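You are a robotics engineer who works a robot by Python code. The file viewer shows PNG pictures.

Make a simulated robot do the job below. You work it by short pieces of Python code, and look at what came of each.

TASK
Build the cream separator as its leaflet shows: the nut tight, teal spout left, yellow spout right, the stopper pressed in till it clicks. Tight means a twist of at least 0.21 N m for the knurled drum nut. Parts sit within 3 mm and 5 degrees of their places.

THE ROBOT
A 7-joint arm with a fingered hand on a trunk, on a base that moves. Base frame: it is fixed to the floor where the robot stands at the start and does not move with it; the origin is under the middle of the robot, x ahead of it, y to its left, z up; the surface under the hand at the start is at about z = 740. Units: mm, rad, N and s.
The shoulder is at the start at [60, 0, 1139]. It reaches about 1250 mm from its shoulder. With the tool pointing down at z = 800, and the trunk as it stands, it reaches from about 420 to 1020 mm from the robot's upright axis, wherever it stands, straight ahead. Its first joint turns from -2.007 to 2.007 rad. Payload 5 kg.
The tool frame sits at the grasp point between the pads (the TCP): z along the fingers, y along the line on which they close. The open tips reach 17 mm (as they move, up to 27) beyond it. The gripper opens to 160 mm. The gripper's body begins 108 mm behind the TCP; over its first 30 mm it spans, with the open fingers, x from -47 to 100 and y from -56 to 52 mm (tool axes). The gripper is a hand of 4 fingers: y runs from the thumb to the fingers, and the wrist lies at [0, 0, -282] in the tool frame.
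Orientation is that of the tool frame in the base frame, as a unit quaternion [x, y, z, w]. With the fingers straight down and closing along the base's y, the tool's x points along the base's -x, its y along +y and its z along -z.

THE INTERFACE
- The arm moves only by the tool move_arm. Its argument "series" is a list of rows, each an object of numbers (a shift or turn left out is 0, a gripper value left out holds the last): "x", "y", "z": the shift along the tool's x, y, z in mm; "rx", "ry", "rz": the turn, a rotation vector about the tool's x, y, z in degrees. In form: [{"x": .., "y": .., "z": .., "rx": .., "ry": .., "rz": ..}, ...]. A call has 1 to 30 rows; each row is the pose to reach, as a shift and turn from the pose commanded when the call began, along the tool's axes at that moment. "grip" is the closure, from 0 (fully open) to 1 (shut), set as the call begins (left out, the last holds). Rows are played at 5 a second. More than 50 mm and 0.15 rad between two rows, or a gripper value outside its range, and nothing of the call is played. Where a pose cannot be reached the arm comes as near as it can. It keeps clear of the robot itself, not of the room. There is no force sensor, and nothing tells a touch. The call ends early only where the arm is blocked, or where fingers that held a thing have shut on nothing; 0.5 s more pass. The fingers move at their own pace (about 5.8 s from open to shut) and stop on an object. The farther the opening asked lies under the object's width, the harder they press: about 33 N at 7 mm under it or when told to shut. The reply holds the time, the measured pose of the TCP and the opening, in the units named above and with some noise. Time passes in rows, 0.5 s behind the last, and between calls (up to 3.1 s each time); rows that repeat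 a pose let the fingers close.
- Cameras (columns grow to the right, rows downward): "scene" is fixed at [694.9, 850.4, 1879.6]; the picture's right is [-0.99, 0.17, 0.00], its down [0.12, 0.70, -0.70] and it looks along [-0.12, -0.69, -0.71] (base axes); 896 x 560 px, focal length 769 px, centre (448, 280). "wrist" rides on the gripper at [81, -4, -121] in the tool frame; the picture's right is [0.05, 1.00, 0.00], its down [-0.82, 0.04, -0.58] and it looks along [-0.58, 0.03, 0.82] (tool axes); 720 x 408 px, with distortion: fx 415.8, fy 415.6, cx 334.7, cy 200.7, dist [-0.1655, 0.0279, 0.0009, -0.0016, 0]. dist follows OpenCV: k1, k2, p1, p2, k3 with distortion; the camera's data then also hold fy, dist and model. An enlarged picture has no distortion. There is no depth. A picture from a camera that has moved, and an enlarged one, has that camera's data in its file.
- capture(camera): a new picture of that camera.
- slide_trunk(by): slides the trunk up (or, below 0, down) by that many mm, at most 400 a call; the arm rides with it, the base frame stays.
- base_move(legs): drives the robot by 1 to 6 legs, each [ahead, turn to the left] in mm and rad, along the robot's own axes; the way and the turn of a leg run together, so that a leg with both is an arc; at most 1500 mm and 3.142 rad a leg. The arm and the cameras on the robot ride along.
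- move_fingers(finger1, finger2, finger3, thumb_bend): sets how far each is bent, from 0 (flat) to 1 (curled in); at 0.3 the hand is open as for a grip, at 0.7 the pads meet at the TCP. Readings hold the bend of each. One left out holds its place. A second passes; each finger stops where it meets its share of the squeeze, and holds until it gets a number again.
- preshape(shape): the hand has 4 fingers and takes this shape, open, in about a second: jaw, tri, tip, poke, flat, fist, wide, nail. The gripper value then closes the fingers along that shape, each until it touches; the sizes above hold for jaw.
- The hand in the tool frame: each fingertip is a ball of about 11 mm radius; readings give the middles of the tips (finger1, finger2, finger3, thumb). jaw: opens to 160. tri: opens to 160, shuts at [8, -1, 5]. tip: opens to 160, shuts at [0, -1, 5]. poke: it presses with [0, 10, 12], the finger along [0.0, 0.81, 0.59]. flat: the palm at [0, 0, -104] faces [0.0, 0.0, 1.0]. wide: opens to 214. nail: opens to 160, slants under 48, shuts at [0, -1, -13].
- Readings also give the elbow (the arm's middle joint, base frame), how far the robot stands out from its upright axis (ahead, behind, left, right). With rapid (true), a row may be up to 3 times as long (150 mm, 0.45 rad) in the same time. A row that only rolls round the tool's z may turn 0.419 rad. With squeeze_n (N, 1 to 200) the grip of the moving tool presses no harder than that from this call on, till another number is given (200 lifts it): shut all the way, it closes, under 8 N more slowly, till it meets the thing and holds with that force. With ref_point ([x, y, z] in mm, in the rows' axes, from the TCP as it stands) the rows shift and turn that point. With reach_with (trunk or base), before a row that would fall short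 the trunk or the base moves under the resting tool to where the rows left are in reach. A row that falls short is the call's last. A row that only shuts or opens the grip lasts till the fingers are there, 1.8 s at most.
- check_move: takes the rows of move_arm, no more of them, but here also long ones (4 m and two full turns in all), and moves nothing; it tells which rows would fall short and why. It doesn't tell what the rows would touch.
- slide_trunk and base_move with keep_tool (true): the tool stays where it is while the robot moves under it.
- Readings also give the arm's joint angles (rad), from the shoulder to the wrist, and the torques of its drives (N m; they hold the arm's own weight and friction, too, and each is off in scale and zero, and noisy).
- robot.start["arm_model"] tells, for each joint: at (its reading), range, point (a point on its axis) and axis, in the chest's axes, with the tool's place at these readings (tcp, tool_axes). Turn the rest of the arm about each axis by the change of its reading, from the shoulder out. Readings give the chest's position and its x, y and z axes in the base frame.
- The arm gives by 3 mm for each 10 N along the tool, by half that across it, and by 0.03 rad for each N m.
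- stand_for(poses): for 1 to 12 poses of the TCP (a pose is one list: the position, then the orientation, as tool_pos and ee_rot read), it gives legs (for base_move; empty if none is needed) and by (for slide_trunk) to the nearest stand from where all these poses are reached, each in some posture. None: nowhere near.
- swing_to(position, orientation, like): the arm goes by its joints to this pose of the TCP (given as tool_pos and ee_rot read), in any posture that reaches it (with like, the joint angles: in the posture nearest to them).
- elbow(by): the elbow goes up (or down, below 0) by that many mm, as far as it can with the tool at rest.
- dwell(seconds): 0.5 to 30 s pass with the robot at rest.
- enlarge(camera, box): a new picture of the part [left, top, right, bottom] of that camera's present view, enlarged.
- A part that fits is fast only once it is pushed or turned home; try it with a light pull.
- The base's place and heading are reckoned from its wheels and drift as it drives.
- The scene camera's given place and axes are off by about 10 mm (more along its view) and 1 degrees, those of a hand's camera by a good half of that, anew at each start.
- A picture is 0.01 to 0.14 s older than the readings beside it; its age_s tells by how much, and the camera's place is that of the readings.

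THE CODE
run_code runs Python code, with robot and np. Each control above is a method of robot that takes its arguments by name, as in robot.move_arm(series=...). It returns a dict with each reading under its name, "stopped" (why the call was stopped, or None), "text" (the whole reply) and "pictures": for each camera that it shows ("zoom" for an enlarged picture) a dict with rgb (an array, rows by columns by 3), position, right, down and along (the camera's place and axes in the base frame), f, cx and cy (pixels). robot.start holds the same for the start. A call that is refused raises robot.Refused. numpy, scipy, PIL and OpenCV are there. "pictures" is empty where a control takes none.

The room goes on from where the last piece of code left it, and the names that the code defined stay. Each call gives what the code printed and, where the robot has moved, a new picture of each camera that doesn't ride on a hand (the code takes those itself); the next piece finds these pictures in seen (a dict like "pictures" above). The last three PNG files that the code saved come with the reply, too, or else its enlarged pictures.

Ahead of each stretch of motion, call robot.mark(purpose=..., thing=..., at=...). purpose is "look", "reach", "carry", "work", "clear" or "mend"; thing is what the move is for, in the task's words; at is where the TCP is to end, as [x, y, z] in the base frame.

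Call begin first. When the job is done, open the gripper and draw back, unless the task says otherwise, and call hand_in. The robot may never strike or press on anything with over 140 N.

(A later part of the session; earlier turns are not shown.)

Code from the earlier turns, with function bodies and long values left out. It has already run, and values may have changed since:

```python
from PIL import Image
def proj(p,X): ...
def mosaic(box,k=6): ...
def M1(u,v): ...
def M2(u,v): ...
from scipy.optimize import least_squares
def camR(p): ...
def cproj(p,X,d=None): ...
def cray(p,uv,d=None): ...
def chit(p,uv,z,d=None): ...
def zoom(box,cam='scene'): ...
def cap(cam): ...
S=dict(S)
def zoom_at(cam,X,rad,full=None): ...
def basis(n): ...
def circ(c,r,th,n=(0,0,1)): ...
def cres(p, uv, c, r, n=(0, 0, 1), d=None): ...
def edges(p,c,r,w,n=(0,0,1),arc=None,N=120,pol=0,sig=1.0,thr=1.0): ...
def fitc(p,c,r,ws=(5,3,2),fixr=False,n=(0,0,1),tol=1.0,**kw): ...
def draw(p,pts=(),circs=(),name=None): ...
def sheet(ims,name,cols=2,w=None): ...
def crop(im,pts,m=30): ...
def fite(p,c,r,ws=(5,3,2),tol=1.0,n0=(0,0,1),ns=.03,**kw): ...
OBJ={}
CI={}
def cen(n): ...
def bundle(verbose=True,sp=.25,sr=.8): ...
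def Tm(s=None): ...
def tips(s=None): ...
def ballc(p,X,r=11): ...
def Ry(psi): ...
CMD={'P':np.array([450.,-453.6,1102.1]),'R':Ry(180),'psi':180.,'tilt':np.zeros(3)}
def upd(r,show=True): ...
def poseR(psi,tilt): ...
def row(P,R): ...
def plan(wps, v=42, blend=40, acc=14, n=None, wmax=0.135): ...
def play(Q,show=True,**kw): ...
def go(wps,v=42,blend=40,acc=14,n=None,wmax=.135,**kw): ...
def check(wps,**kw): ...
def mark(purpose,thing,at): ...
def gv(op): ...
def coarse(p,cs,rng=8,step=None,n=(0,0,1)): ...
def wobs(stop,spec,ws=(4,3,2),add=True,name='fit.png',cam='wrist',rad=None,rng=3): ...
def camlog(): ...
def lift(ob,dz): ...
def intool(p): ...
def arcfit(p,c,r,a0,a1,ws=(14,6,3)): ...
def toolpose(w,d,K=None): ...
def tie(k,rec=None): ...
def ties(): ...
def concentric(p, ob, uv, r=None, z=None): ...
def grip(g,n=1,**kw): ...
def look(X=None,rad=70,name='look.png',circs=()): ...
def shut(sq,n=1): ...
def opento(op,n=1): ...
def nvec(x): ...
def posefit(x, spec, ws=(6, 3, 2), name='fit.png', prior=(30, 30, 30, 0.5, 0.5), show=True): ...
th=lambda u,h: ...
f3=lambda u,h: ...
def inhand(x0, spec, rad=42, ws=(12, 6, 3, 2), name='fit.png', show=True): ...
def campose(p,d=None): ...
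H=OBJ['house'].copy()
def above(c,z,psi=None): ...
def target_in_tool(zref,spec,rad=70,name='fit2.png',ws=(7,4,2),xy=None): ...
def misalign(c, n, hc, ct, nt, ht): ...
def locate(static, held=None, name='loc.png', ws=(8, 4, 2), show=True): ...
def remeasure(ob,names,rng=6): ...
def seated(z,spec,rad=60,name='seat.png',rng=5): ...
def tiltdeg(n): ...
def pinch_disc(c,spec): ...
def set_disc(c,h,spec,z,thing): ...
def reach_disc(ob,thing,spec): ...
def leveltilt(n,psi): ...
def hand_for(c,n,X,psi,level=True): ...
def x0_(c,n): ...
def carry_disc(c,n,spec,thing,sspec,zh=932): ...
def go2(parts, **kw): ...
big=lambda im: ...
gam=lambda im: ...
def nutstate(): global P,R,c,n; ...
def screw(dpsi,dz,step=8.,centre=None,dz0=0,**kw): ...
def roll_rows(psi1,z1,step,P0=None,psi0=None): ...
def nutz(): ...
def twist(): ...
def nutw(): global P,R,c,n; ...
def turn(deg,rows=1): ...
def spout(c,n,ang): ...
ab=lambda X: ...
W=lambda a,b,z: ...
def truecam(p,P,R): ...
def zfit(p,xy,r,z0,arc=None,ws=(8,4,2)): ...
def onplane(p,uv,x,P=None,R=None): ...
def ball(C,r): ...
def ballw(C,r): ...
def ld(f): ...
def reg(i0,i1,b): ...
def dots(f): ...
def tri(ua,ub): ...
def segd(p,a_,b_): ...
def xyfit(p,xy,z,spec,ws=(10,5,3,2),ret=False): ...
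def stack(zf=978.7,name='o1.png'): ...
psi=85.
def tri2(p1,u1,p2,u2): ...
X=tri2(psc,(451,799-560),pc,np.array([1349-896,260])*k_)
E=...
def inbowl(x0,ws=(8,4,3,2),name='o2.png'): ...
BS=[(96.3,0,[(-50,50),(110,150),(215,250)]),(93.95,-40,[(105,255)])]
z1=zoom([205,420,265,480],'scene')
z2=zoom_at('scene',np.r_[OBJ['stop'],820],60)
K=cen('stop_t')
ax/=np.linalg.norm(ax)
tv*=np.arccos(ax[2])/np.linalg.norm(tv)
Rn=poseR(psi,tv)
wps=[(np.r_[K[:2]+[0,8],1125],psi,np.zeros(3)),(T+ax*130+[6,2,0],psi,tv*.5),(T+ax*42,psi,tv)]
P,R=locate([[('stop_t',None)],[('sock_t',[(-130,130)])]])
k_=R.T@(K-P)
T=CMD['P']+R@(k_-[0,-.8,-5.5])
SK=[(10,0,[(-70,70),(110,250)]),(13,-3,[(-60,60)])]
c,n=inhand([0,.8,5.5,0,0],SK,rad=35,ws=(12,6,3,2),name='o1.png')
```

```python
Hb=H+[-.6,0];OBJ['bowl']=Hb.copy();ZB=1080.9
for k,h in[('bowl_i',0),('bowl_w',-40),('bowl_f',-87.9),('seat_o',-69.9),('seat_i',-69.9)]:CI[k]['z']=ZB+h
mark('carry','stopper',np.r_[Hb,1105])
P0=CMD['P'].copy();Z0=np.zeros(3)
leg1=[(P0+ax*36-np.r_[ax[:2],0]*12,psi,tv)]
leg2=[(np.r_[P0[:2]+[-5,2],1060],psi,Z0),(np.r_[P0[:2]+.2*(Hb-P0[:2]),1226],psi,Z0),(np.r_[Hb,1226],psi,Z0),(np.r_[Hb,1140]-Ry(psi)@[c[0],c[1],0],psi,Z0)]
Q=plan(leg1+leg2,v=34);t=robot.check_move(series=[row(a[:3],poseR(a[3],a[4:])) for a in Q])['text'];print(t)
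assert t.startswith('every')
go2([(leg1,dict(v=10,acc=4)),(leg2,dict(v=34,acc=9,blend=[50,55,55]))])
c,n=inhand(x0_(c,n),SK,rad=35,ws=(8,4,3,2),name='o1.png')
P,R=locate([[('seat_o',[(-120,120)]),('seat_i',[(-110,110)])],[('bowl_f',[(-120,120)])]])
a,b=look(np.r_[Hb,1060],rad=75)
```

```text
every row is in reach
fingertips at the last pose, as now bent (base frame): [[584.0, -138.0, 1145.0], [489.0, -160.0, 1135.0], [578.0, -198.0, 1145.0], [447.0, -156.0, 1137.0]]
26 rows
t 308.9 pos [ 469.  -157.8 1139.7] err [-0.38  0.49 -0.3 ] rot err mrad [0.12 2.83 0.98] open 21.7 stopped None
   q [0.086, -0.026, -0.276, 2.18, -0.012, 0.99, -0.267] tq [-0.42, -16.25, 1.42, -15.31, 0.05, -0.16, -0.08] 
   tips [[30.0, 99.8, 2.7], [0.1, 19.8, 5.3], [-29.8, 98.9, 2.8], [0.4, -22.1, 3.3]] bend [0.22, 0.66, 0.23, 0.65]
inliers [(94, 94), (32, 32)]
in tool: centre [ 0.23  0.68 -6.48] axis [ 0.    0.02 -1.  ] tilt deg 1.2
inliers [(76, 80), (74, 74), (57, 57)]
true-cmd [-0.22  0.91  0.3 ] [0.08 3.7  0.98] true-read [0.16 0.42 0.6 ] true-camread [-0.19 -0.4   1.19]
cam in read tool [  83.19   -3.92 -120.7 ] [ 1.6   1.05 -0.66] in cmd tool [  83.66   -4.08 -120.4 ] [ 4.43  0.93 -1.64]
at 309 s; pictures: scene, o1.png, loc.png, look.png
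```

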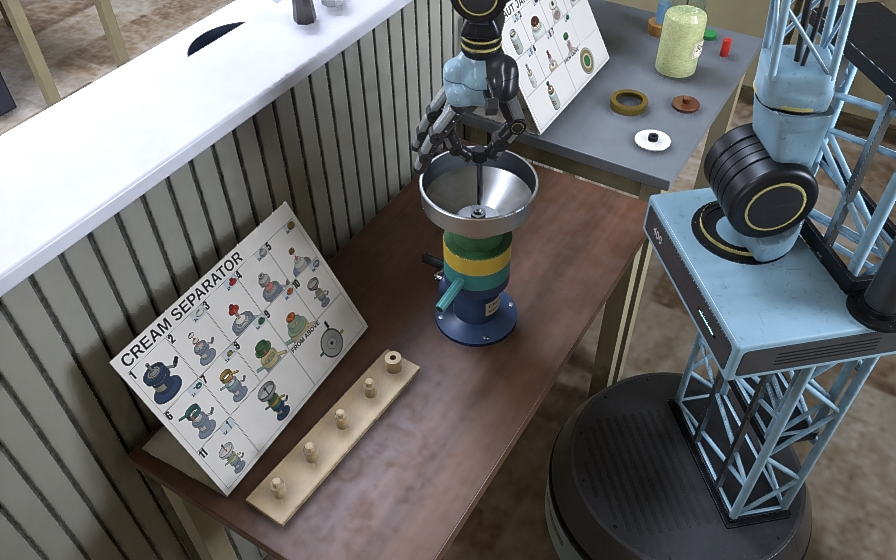

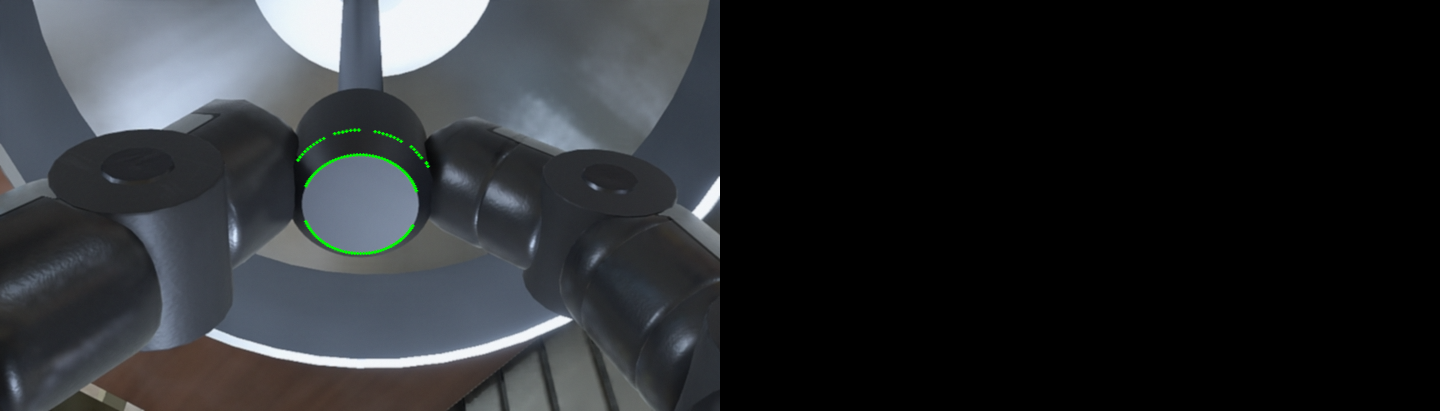

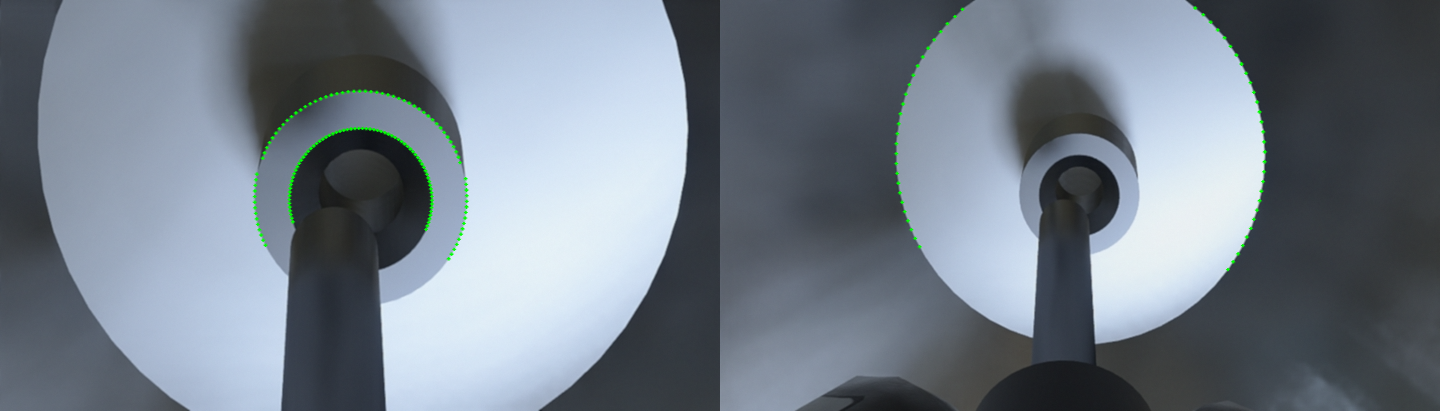

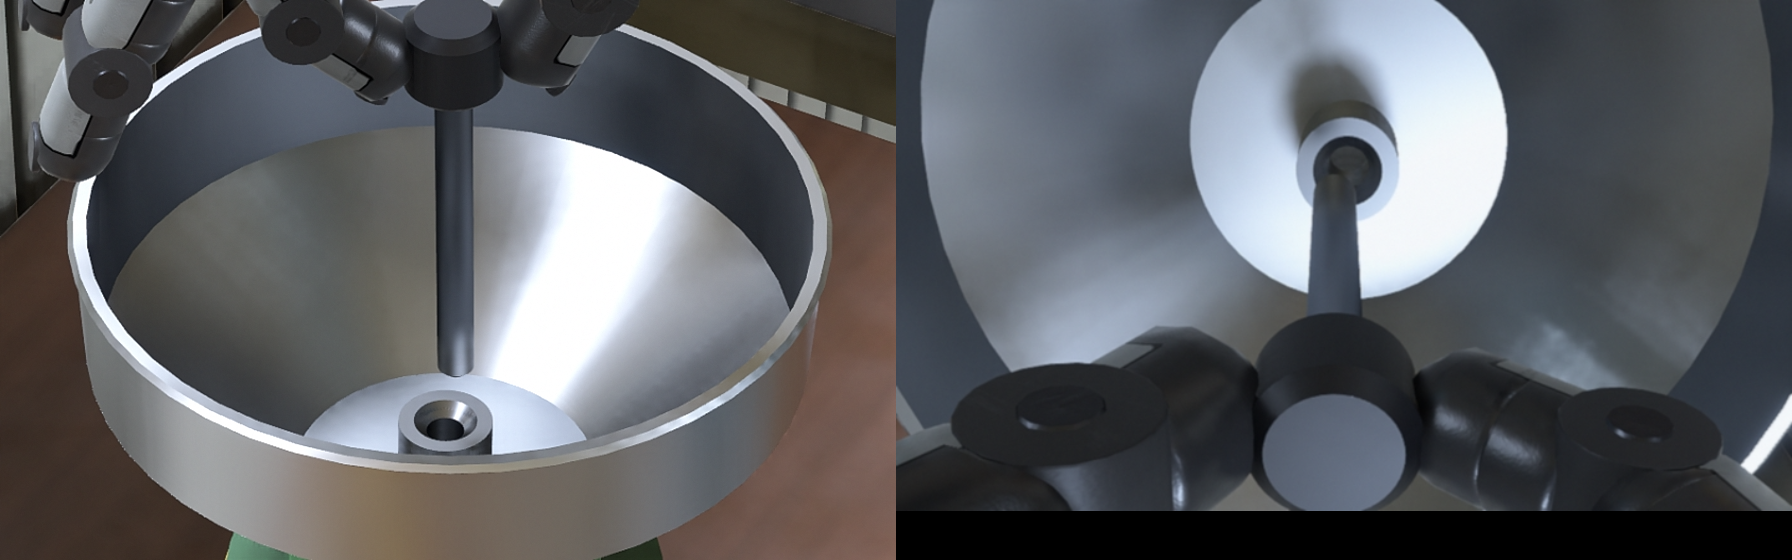

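```python
Xg=np.r_[Hb+[-3,0],1025]
ps=zoom_at('scene',Xg,25);pw=truecam(zoom_at('wrist',Xg,16),P,R)
sheet([gam(ps['rgb']),gam(gam(pw['rgb']))],'o1.png',2)
```

```text
at 309 s; pictures: o1.png
```

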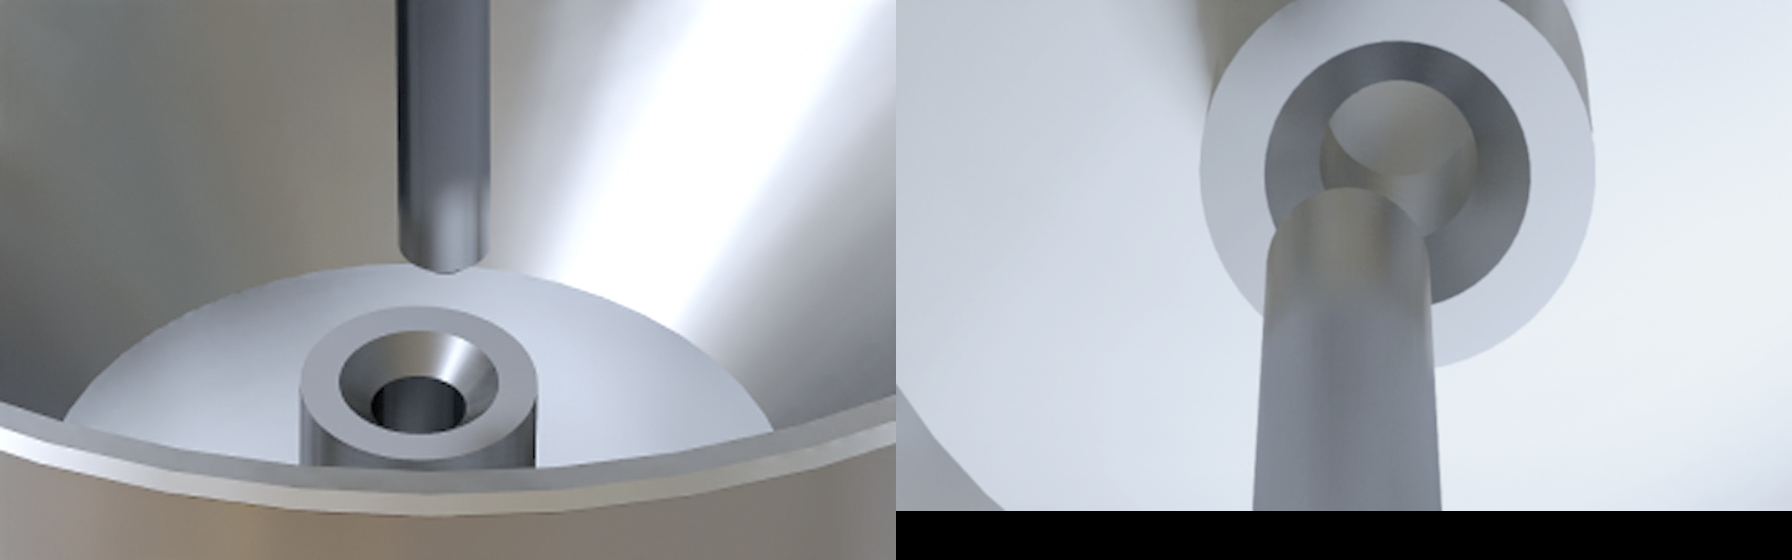

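```python
X=np.mean(tri2(ps,(444,242.5),pw,np.array([1348-896,270])*k_),0);print(tri2(ps,(444,242.5),pw,np.array([1348-896,270])*k_))
Xs=tri2(ps,(418.5,382),pw,np.array([1397.5-896,174])*k_);print('seat',Xs)
for wd in(6,3,2):
    E=[edges(ps,X,5,wd,arc=[(-80,-20),(20,80)]),edges(pw,X,5,wd,arc=[(-85,85)])]
    X=least_squares(lambda x:np.r_[cres(ps,E[0],x,5),cres(pw,E[1],x,5)],X,loss='cauchy',f_scale=1).x
ce=R.T@(X-P);n=(c-ce)/np.linalg.norm(c-ce);L=np.linalg.norm(c-ce)+3
print('end of cylinder',X,'off',X[:2]-Hb,'in tool',ce,'axis',n,'length',L)
sheet([draw(ps,E,circs=[(X,5),(X-[0,0,3],2),(cen('seat_i'),8.7)]),draw(pw,E[1:],circs=[(X,5),(cen('seat_i'),8.7),(np.r_[Hb,993],5.2)])],'o1.png',2)
```

```text
Traceback (most recent call last):
  File "code123", line 1, in <module>
    X=np.mean(tri2(ps,(444,242.5),pw,np.array([1348-896,270])*k_),0);print(tri2(ps,(444,242.5),pw,np.array([1348-896,270])*k_))
                                     ~~~~~~~~~~~~~~~~~~~~~~~~^~~
ValueError: operands could not be broadcast together with shapes (2,) (3,)
at 309 s; pictures: none, as the robot has not moved
```

```python
kw_=720/896
X=np.mean(tri2(ps,(444,242.5),pw,np.array([1348-896,270])*kw_),0);print(tri2(ps,(444,242.5),pw,np.array([1348-896,270])*kw_))
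Xs=tri2(ps,(418.5,382),pw,np.array([1397.5-896,174])*kw_);print('seat',Xs)
for wd in(6,3,2):
    E=[edges(ps,X,5,wd,arc=[(-80,-20),(20,80)]),edges(pw,X,5,wd,arc=[(-85,85)],thr=.3)]
    X=least_squares(lambda x:np.r_[cres(ps,E[0],x,5),cres(pw,E[1],x,5)],X,loss='cauchy',f_scale=1).x
ce=R.T@(X-P);n=(c-ce)/np.linalg.norm(c-ce);L=np.linalg.norm(c-ce)+3
print('end of cylinder',X,'off',X[:2]-Hb,'in tool',ce,'axis',n,'length',L)
sheet([draw(ps,E[:1],circs=[(X,5),(X-[0,0,3],2),(cen('seat_i'),8.7)]),draw(pw,E[1:],circs=[(X,5),(cen('seat_i'),8.7),(np.r_[Hb,993],5.2)])],'o1.png',2)
```

```text
(array([ 467.53, -157.88, 1030.56]), array([ 467.19, -157.8 , 1030.54]))
seat (array([ 470.11, -157.83, 1011.28]), array([ 469.99, -157.8 , 1011.27]))
end of cylinder [ 467.23 -157.83 1030.46] off [-2.74  0.29] in tool [ -0.59  -1.48 109.85] axis [ 0.01  0.02 -1.  ] length 119.3511022161246
at 309 s; pictures: o1.png
```

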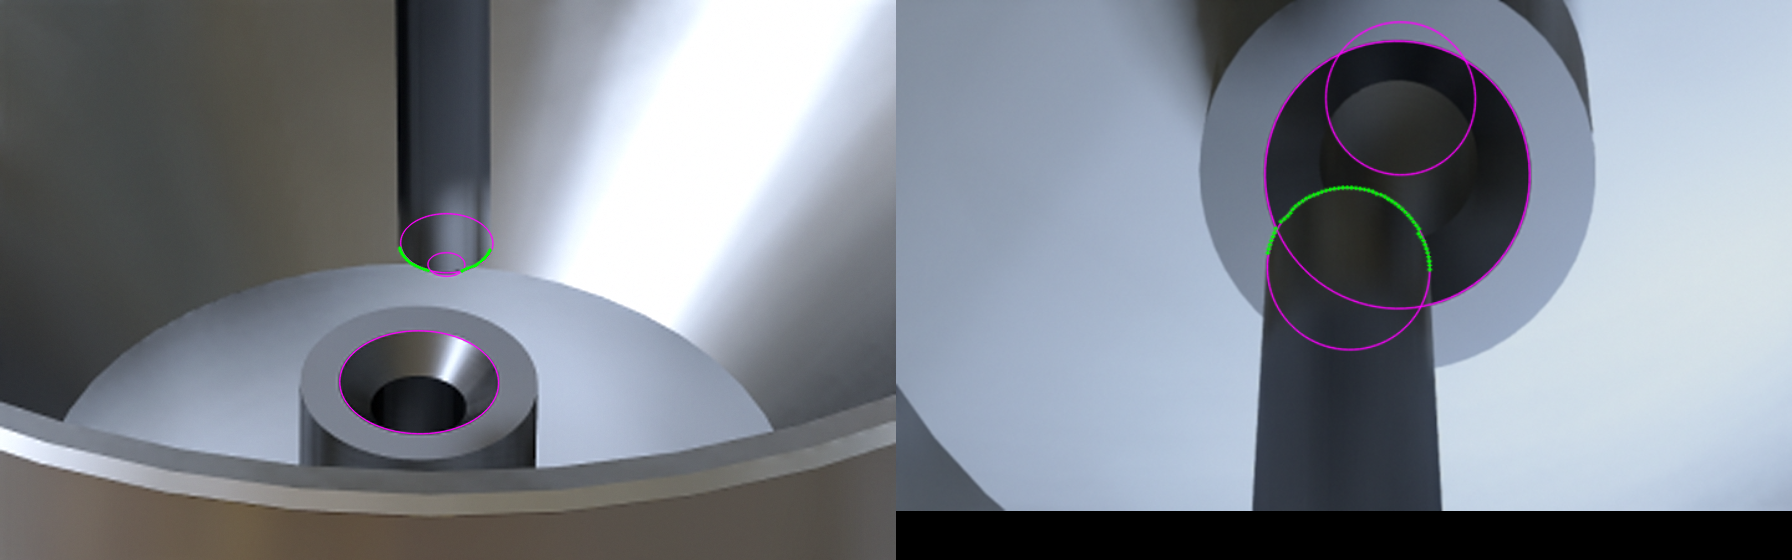

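```python
ne=CMD['R'].T@R@n;cee=CMD['R'].T@(X-CMD['P']);Hs=Hb+[.05,.15]
at=lambda z:hand_for(cee,ne,np.r_[Hs,z],psi)
go([at(1017),at(1003)],v=5,acc=3,blend=4)
def stopz(z0,name='o2.png'):
    p=zoom_at('scene',np.r_[Hs,z0-8],30);q=zoom_at('scene',np.r_[Hs,1020],30)
    def onaxis(p,z,spec,ws):
        xy,pts=xyfit(p,Hs,z,spec,ws=ws);o,_=campose(S);v=np.r_[xy,z]-o;t=((Hs-o[:2])@v[:2])/(v[:2]@v[:2]);X=o+t*v;return X,pts
    X,pts=onaxis(p,z0,[(10,0,None)],(20,8,4,2));Y_,pt2=onaxis(q,1011,[(13,0,[(-140,140)]),(8.7,0,[(-130,130)])],(10,5,3,2))
    print('knob top',X-np.r_[Hs,0],'seat top',Y_-np.r_[Hs,0],'knob over seat %.2f'%(X[2]-Y_[2]),'| commanded knob top %.2f'%(CMD['P']+CMD['R']@c)[2])
    sheet([draw(p,pts),draw(q,pt2)],name,2);return X[2],Y_[2]
stopz(1119.3)
c2,n2=inhand(x0_(c,n),SK,rad=35,ws=(8,4,3,2),name='o1.png')
look(np.r_[Hb,1065],rad=85);
```

```text
t 310.7 pos [ 469.8 -158.8 1112.6] err [0.13 0.22 0.04] rot err mrad [-3.42  2.85  0.95] open 21.7 stopped None
   q [0.093, -0.003, -0.283, 2.224, 0.01, 0.904, -0.293] tq [-2.15, -17.27, 0.19, -14.44, 0.14, -0.34, -0.05] 
   tips [[30.0, 99.8, 2.7], [0.1, 19.8, 5.3], [-29.8, 98.9, 2.8], [0.4, -22.1, 3.3]] bend [0.22, 0.66, 0.23, 0.65]
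   off [0.23 0.17] [(95, 105)]
   off [-0.5   0.08] [(91, 93), (87, 87)]
knob top [   0.74   -0.16 1119.16] seat top [   0.06   -0.01 1011.05] knob over seat 108.11 | commanded knob top 1119.05
inliers [(94, 94), (27, 28)]
in tool: centre [ 0.24  0.7  -6.49] axis [ 0.    0.02 -1.  ] tilt deg 1.3
cam in read tool [  81.04   -4.61 -119.92] [1.12 3.47 0.88] in cmd tool [  81.7    -4.28 -119.67] [ 3.68 -0.16 -0.12]
at 311 s; pictures: scene, o2.png, o1.png, look.png
```

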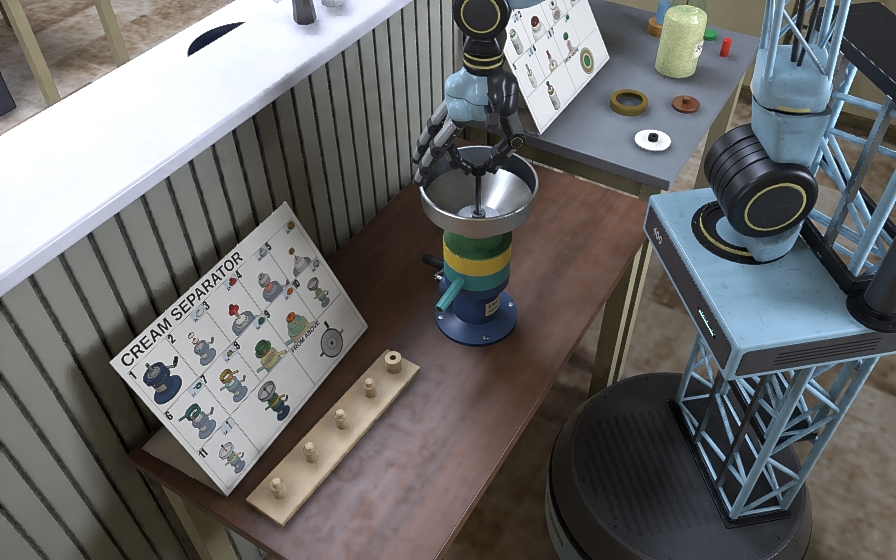

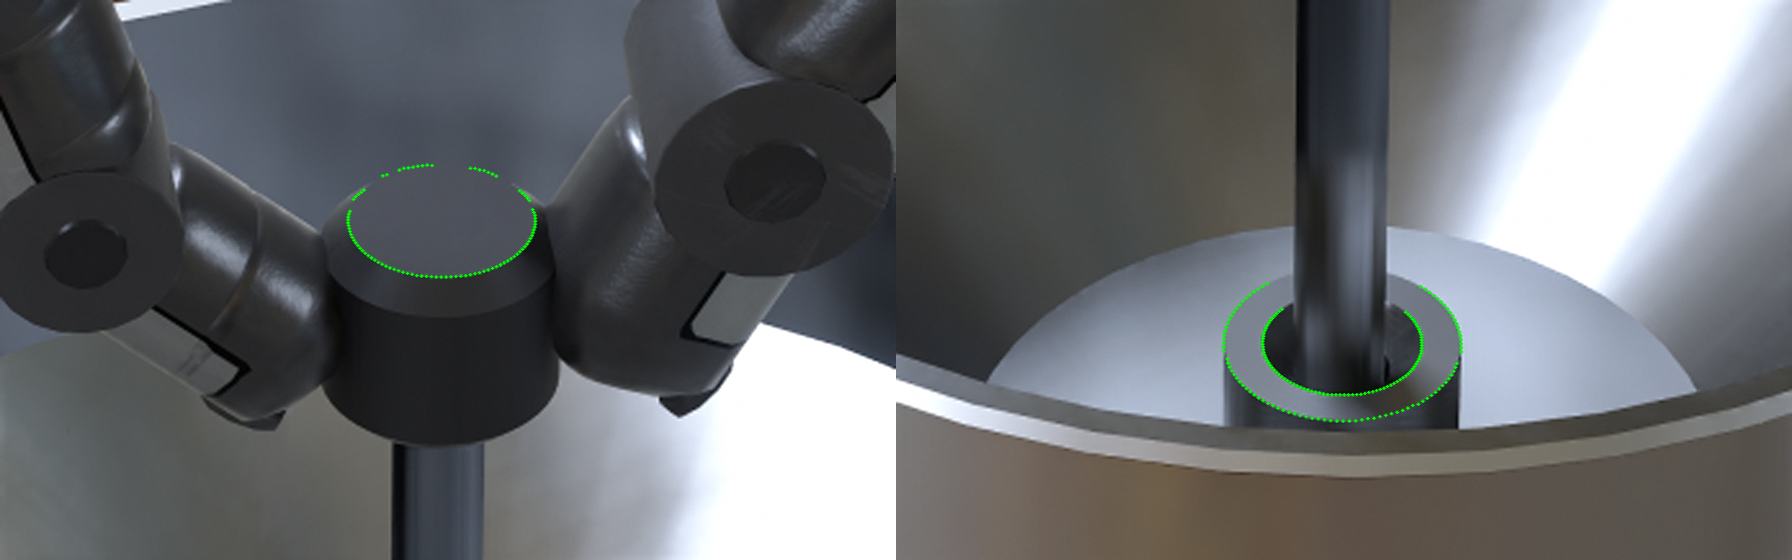

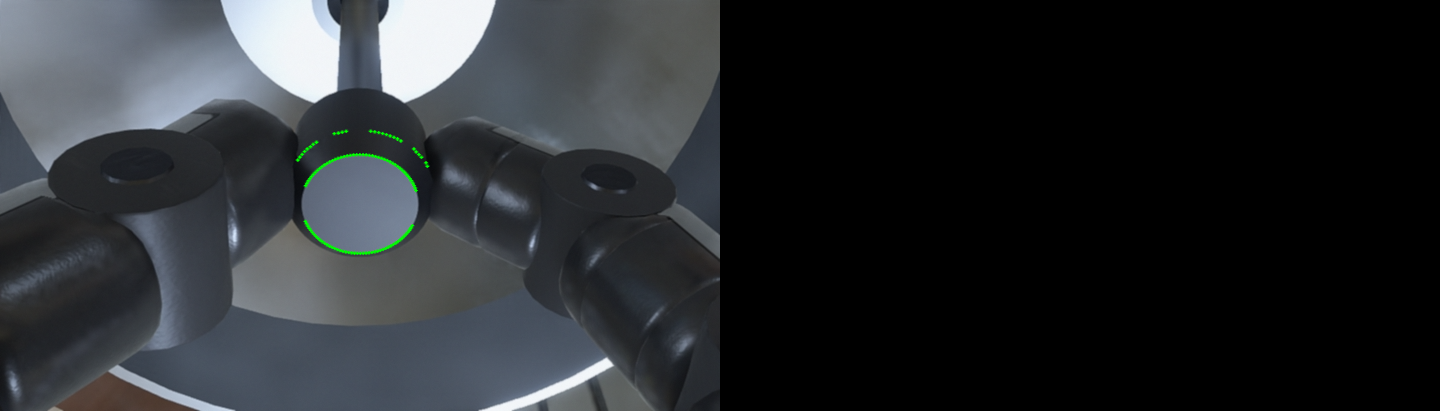

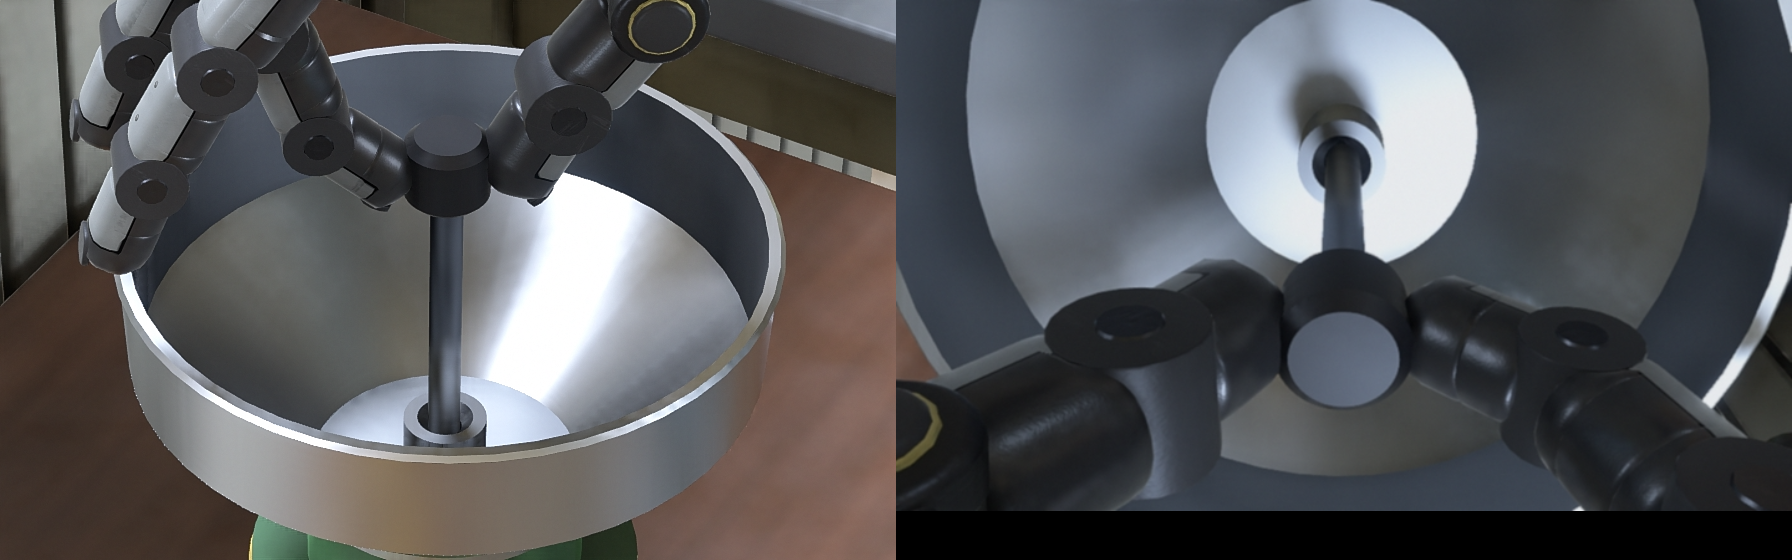

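```python
Pin=CMD['P']+[-.5,0,0];tls=CMD['tilt'].copy()
mark('work','stopper',Pin-[0,0,7.5])
go([(Pin-[0,0,12],psi,tls)],v=2,acc=2)
stopz(1112)
c2,n2=inhand(x0_(c,n),SK,rad=35,ws=(8,4,3,2),name='o1.png')
```

```text
t 312.3 pos [ 469.5 -158.7 1103.8] err [0.33 0.32 3.24] rot err mrad [-4.87  1.49 -0.55] open 22.2 stopped None
   q [0.094, 0.005, -0.284, 2.236, 0.014, 0.88, -0.3] tq [-0.76, -12.06, 0.76, -11.55, -0.06, -0.21, -0.06] 
   tips [[30.0, 99.8, 2.7], [0.1, 19.8, 5.3], [-29.8, 98.9, 2.8], [-0.2, -21.5, 3.0]] bend [0.22, 0.66, 0.23, 0.65]
   off [-0.22  1.29] [(111, 119)]
   off [-0.54  0.01] [(89, 91), (87, 87)]
knob top [   0.08   -0.02 1111.11] seat top [   0.04   -0.01 1011.11] knob over seat 100.00 | commanded knob top 1107.05
inliers [(94, 94), (32, 33)]
in tool: centre [ 0.25  0.89 -6.87] axis [ 0.    0.02 -1.  ] tilt deg 1.2
at 312 s; pictures: scene, o2.png, o1.png
```

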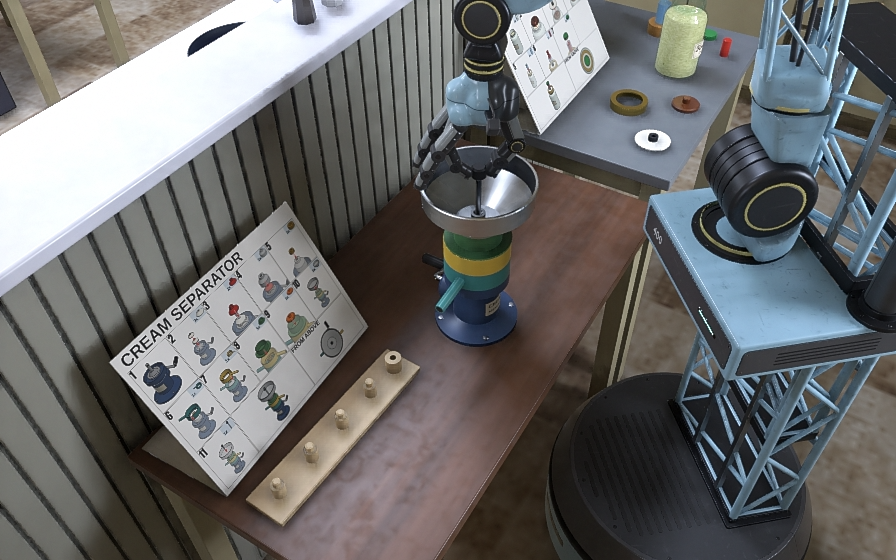

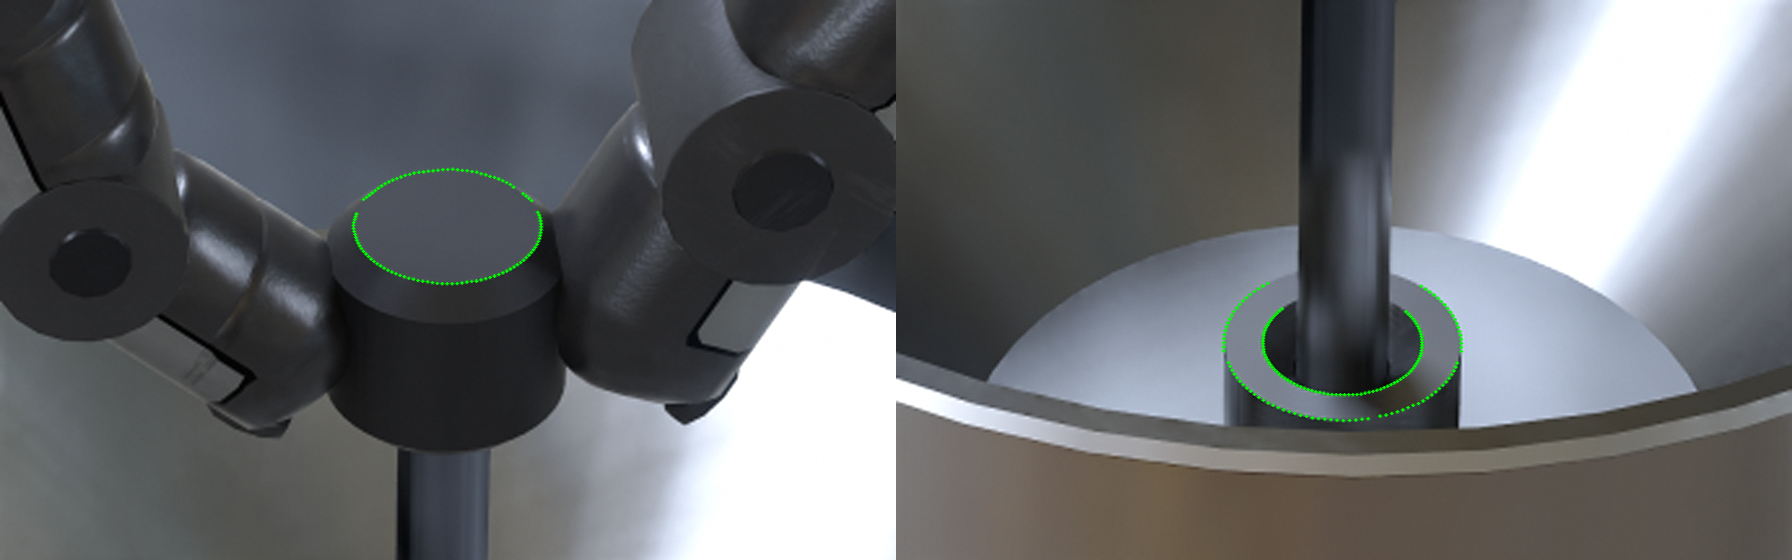

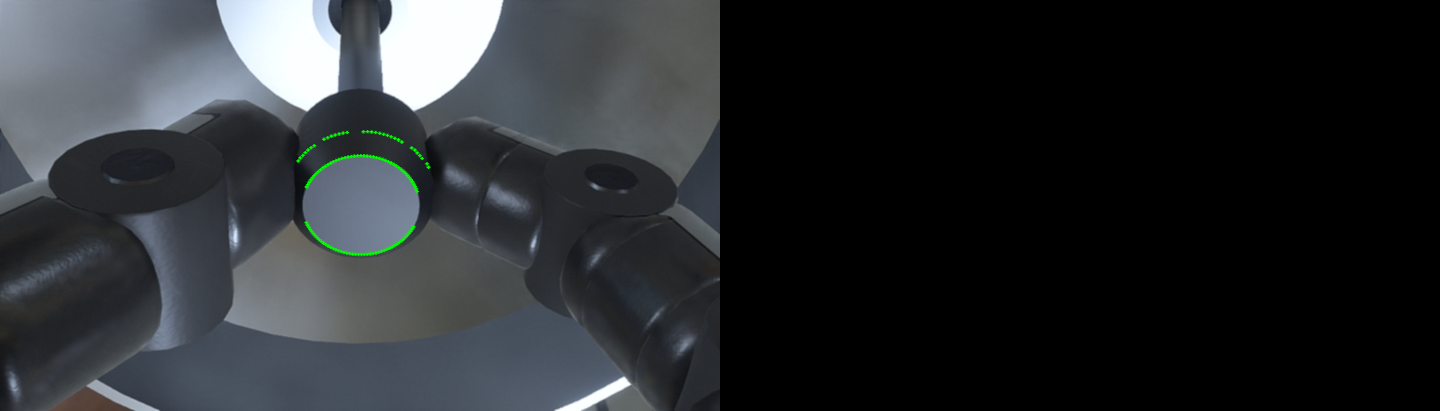

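```python
go([(Pin-[0,0,5.6],psi,tls)],v=2,acc=2)
stopz(1112.5)
c2,n2=inhand(x0_(c,n),SK,rad=35,ws=(8,4,3,2),name='o1.png')
```

```text
t 313.5 pos [ 467.6 -160.1 1106.9] err [-1.57 -1.08 -0.06] rot err mrad [-3.38  2.86 -1.88] open 21.9 stopped None
   q [0.094, 0.002, -0.284, 2.234, 0.012, 0.888, -0.3] tq [-1.01, -17.47, -0.08, -16.18, 0.26, -0.19, -0.02] 
   tips [[30.6, 96.6, 3.3], [0.1, 19.8, 5.3], [-29.8, 98.9, 2.8], [-0.2, -21.9, 2.0]] bend [0.25, 0.66, 0.23, 0.65]
   off [-1.26 -0.74] [(107, 114)]
   off [-2.13 -2.11] [(88, 92), (87, 87)]
knob top [  -0.49    0.11 1113.26] seat top [  -1.03    0.23 1013.15] knob over seat 100.11 | commanded knob top 1113.45
inliers [(94, 94), (30, 31)]
in tool: centre [ 0.19  0.7  -6.39] axis [ 0.    0.02 -1.  ] tilt deg 1.2
at 313 s; pictures: scene, o2.png, o1.png
```

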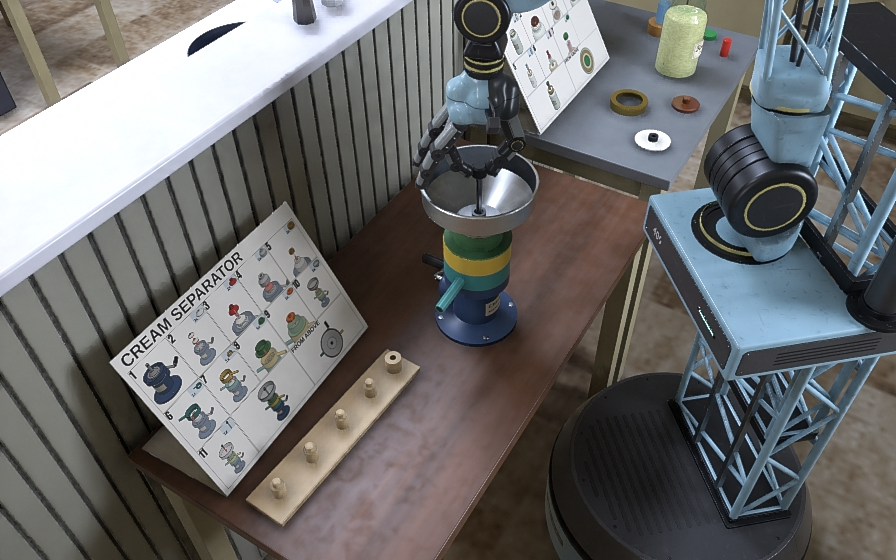

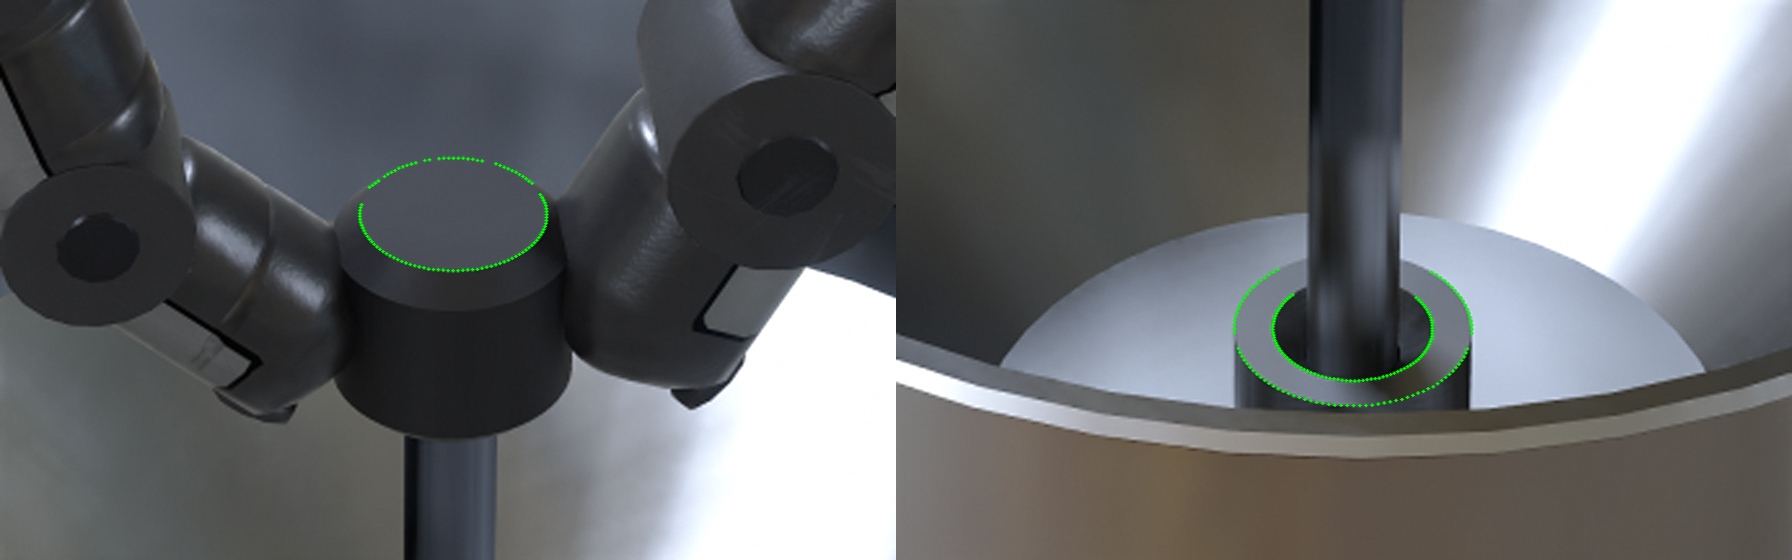

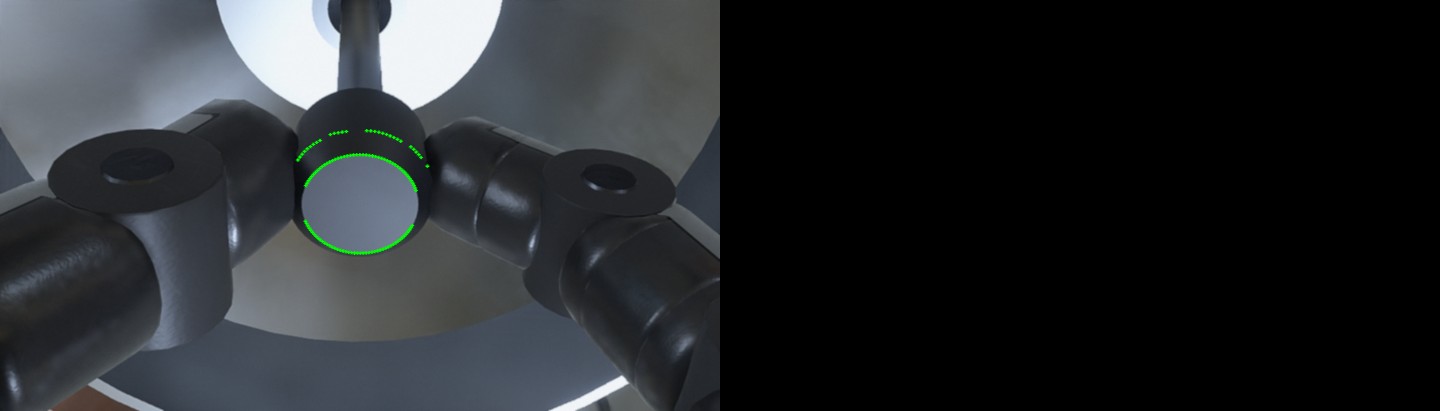

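```python
go([(Pin+[1.0,0,-6.6],psi,tls),(Pin+[1.0,0,-8.7],psi,tls)],v=1.5,acc=1.5,blend=.2)
stopz(1111.1)
```

```text
t 314.3 pos [ 469.9 -159.6 1104.1] err [-0.27 -0.58  0.24] rot err mrad [-3.38  2.86 -1.88] open 21.9 stopped None
   q [0.094, 0.005, -0.283, 2.234, 0.014, 0.883, -0.298] tq [-1.55, -16.85, 0.68, -14.64, 0.41, -0.57, -0.15] 
   tips [[30.3, 94.8, 4.9], [0.1, 19.8, 5.3], [-29.8, 98.9, 2.8], [-0.2, -21.9, 2.0]] bend [0.27, 0.66, 0.23, 0.65]
   off [-0.16  0.11] [(113, 118)]
   off [-0.38  0.02] [(87, 91), (87, 87)]
knob top [   0.38   -0.08 1111.06] seat top [   0.19   -0.04 1011.07] knob over seat 99.99 | commanded knob top 1110.35
at 314 s; pictures: scene, o2.png
```

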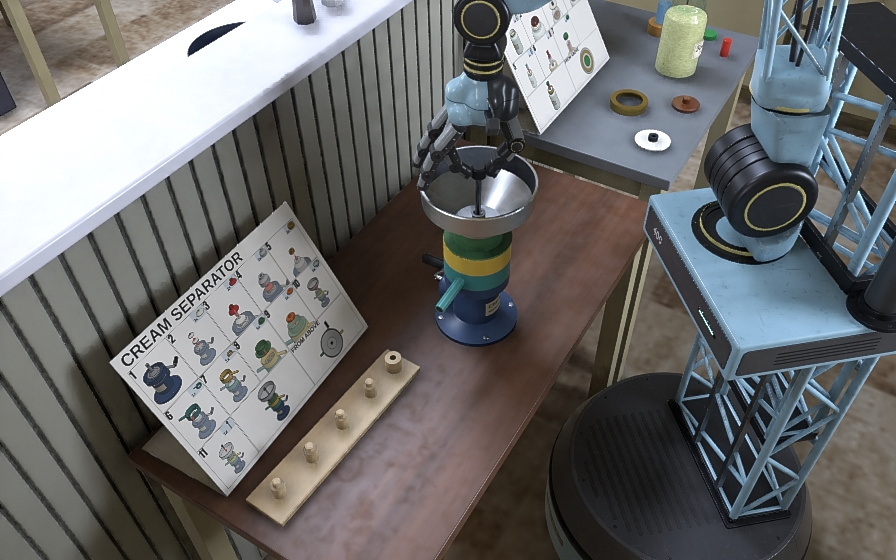

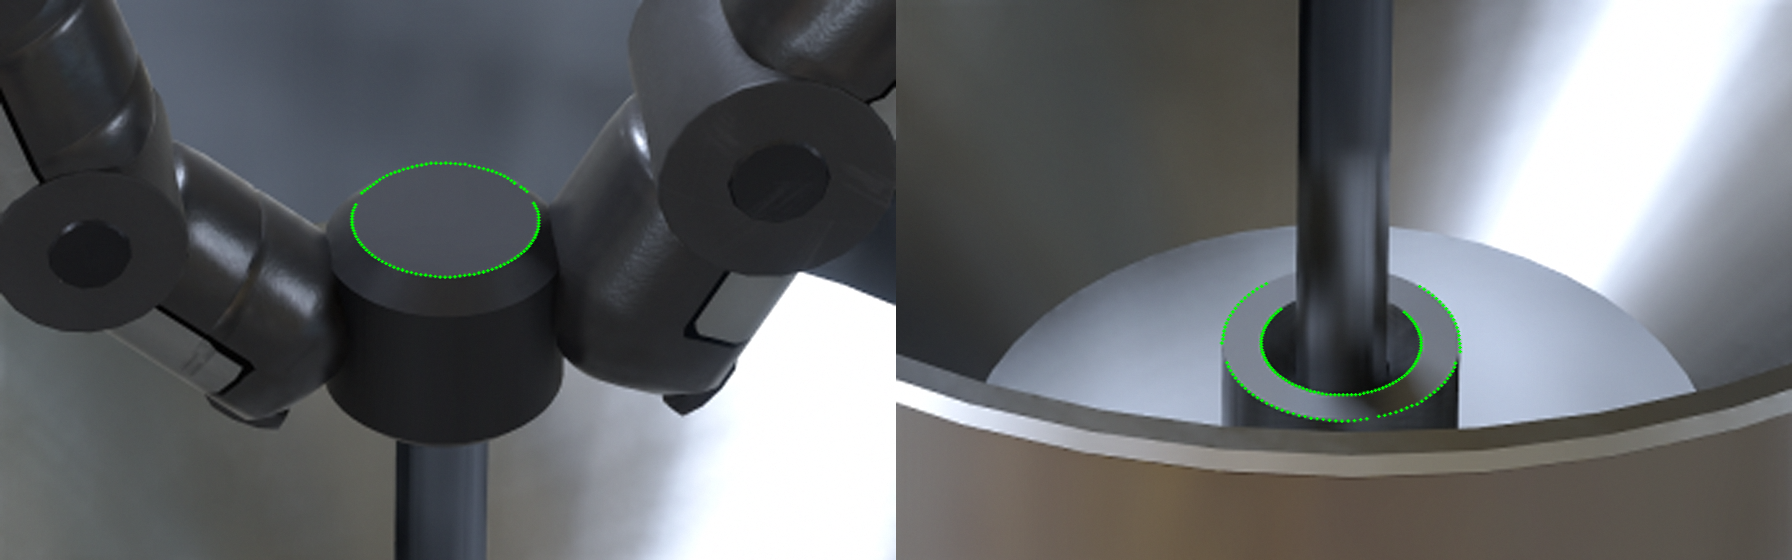

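```python
End=np.r_[CMD['P'][:2]+[-30,-60],1250]
mark('clear','stopper',End)
opento(48)
wps=[(CMD['P']+[0,0,70],psi,Z0),(End,psi,Z0)]
check(wps)
go(wps,v=24,acc=6,blend=30,grip=0)
stopz(1111.1)
seated(1080.9,BS+[(13,-69.9,[(70,140),(220,290)]),(8.7,-69.9,[(-130,130)])],rad=125)
p=zoom_at('scene',np.r_[H,930],150)
for nm,z,sp in[('green flange',955.7,[(62,0,[(-70,70)])]),('yel',951.8,[(62,0,[(-80,80)])]),('teal',914.1,[(62,0,[(-80,80)])]),('house',876.3,[(62,0,[(-10,80)])])]:
    print(nm,end='');xyfit(p,H,z,sp,ws=(3,2))
def sp_(z,az):
    d=np.array([np.cos(np.radians(az)),np.sin(np.radians(az)),0]);return (np.r_[H,z-27.5]+135*d,9,d-[0,0,.095])
Image.fromarray(draw(p,circs=[sp_(914.1,48.3),sp_(951.8,-131.7)])).resize((1344,840),Image.BICUBIC).save('o1.png')
draw(cap('wrist'),circs=[sp_(914.1,48.3),sp_(951.8,-131.7)],name='o3.png');
```

```text
t 316.0 pos [ 470.  -158.4 1103.4] err [-0.17  0.62 -0.46] rot err mrad [-3.38  2.86 -1.88] open 46.8 stopped None
   q [0.094, 0.007, -0.283, 2.236, 0.014, 0.883, -0.298] tq [-1.05, -16.19, 0.79, -13.92, 0.22, -0.26, -0.19] 
   tips [[30.8, 124.8, -15.0], [0.6, 33.7, 6.2], [-29.6, 120.7, -10.9], [-0.6, -36.2, 3.9]] bend [0.01, 0.58, 0.04, 0.58]
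7 rows
every row is in reach
fingertips at the last pose, as now bent (base frame): [[567.0, -200.0, 1265.0], [474.0, -222.0, 1244.0], [558.0, -259.0, 1262.0], [404.0, -216.0, 1246.0]]
t 318.6 pos [ 439.  -219.  1249.9] err [-1.17  0.02 -0.1 ] rot err mrad [ 1.35 -1.47  0.98] open 158.9 stopped None
   q [0.148, -0.119, -0.342, 2.011, -0.04, 1.241, -0.387] tq [-0.78, -12.32, 1.01, -15.98, 0.18, -0.12, -0.04] 
   tips [[30.8, 124.8, -15.0], [-0.9, 90.3, 6.3], [-30.1, 123.8, -12.7], [-0.1, -93.1, 3.3]] bend [0.01, 0.3, 0.02, 0.29]
   off [-0.29  0.18] [(106, 111)]
   off [-0.38  0.05] [(88, 93), (87, 87)]
knob top [   0.24   -0.05 1111.04] seat top [   0.18   -0.04 1011.05] knob over seat 99.98 | commanded knob top 1256.48
inliers [(59, 60), (45, 45), (44, 48), (87, 87)]
if on the axis: z 1080.94 side offset [-0.44  0.1 ] tilt deg [ 0.07 -0.02]
green flange   off [-1.16 -0.87] [(38, 42)]
yel   off [-0.62 -0.58] [(48, 53)]
teal   off [ 0.02 -0.21] [(54, 54)]
house   off [0.2  0.08] [(28, 29)]
at 319 s; pictures: scene, seat.png, o1.png, o3.png
```

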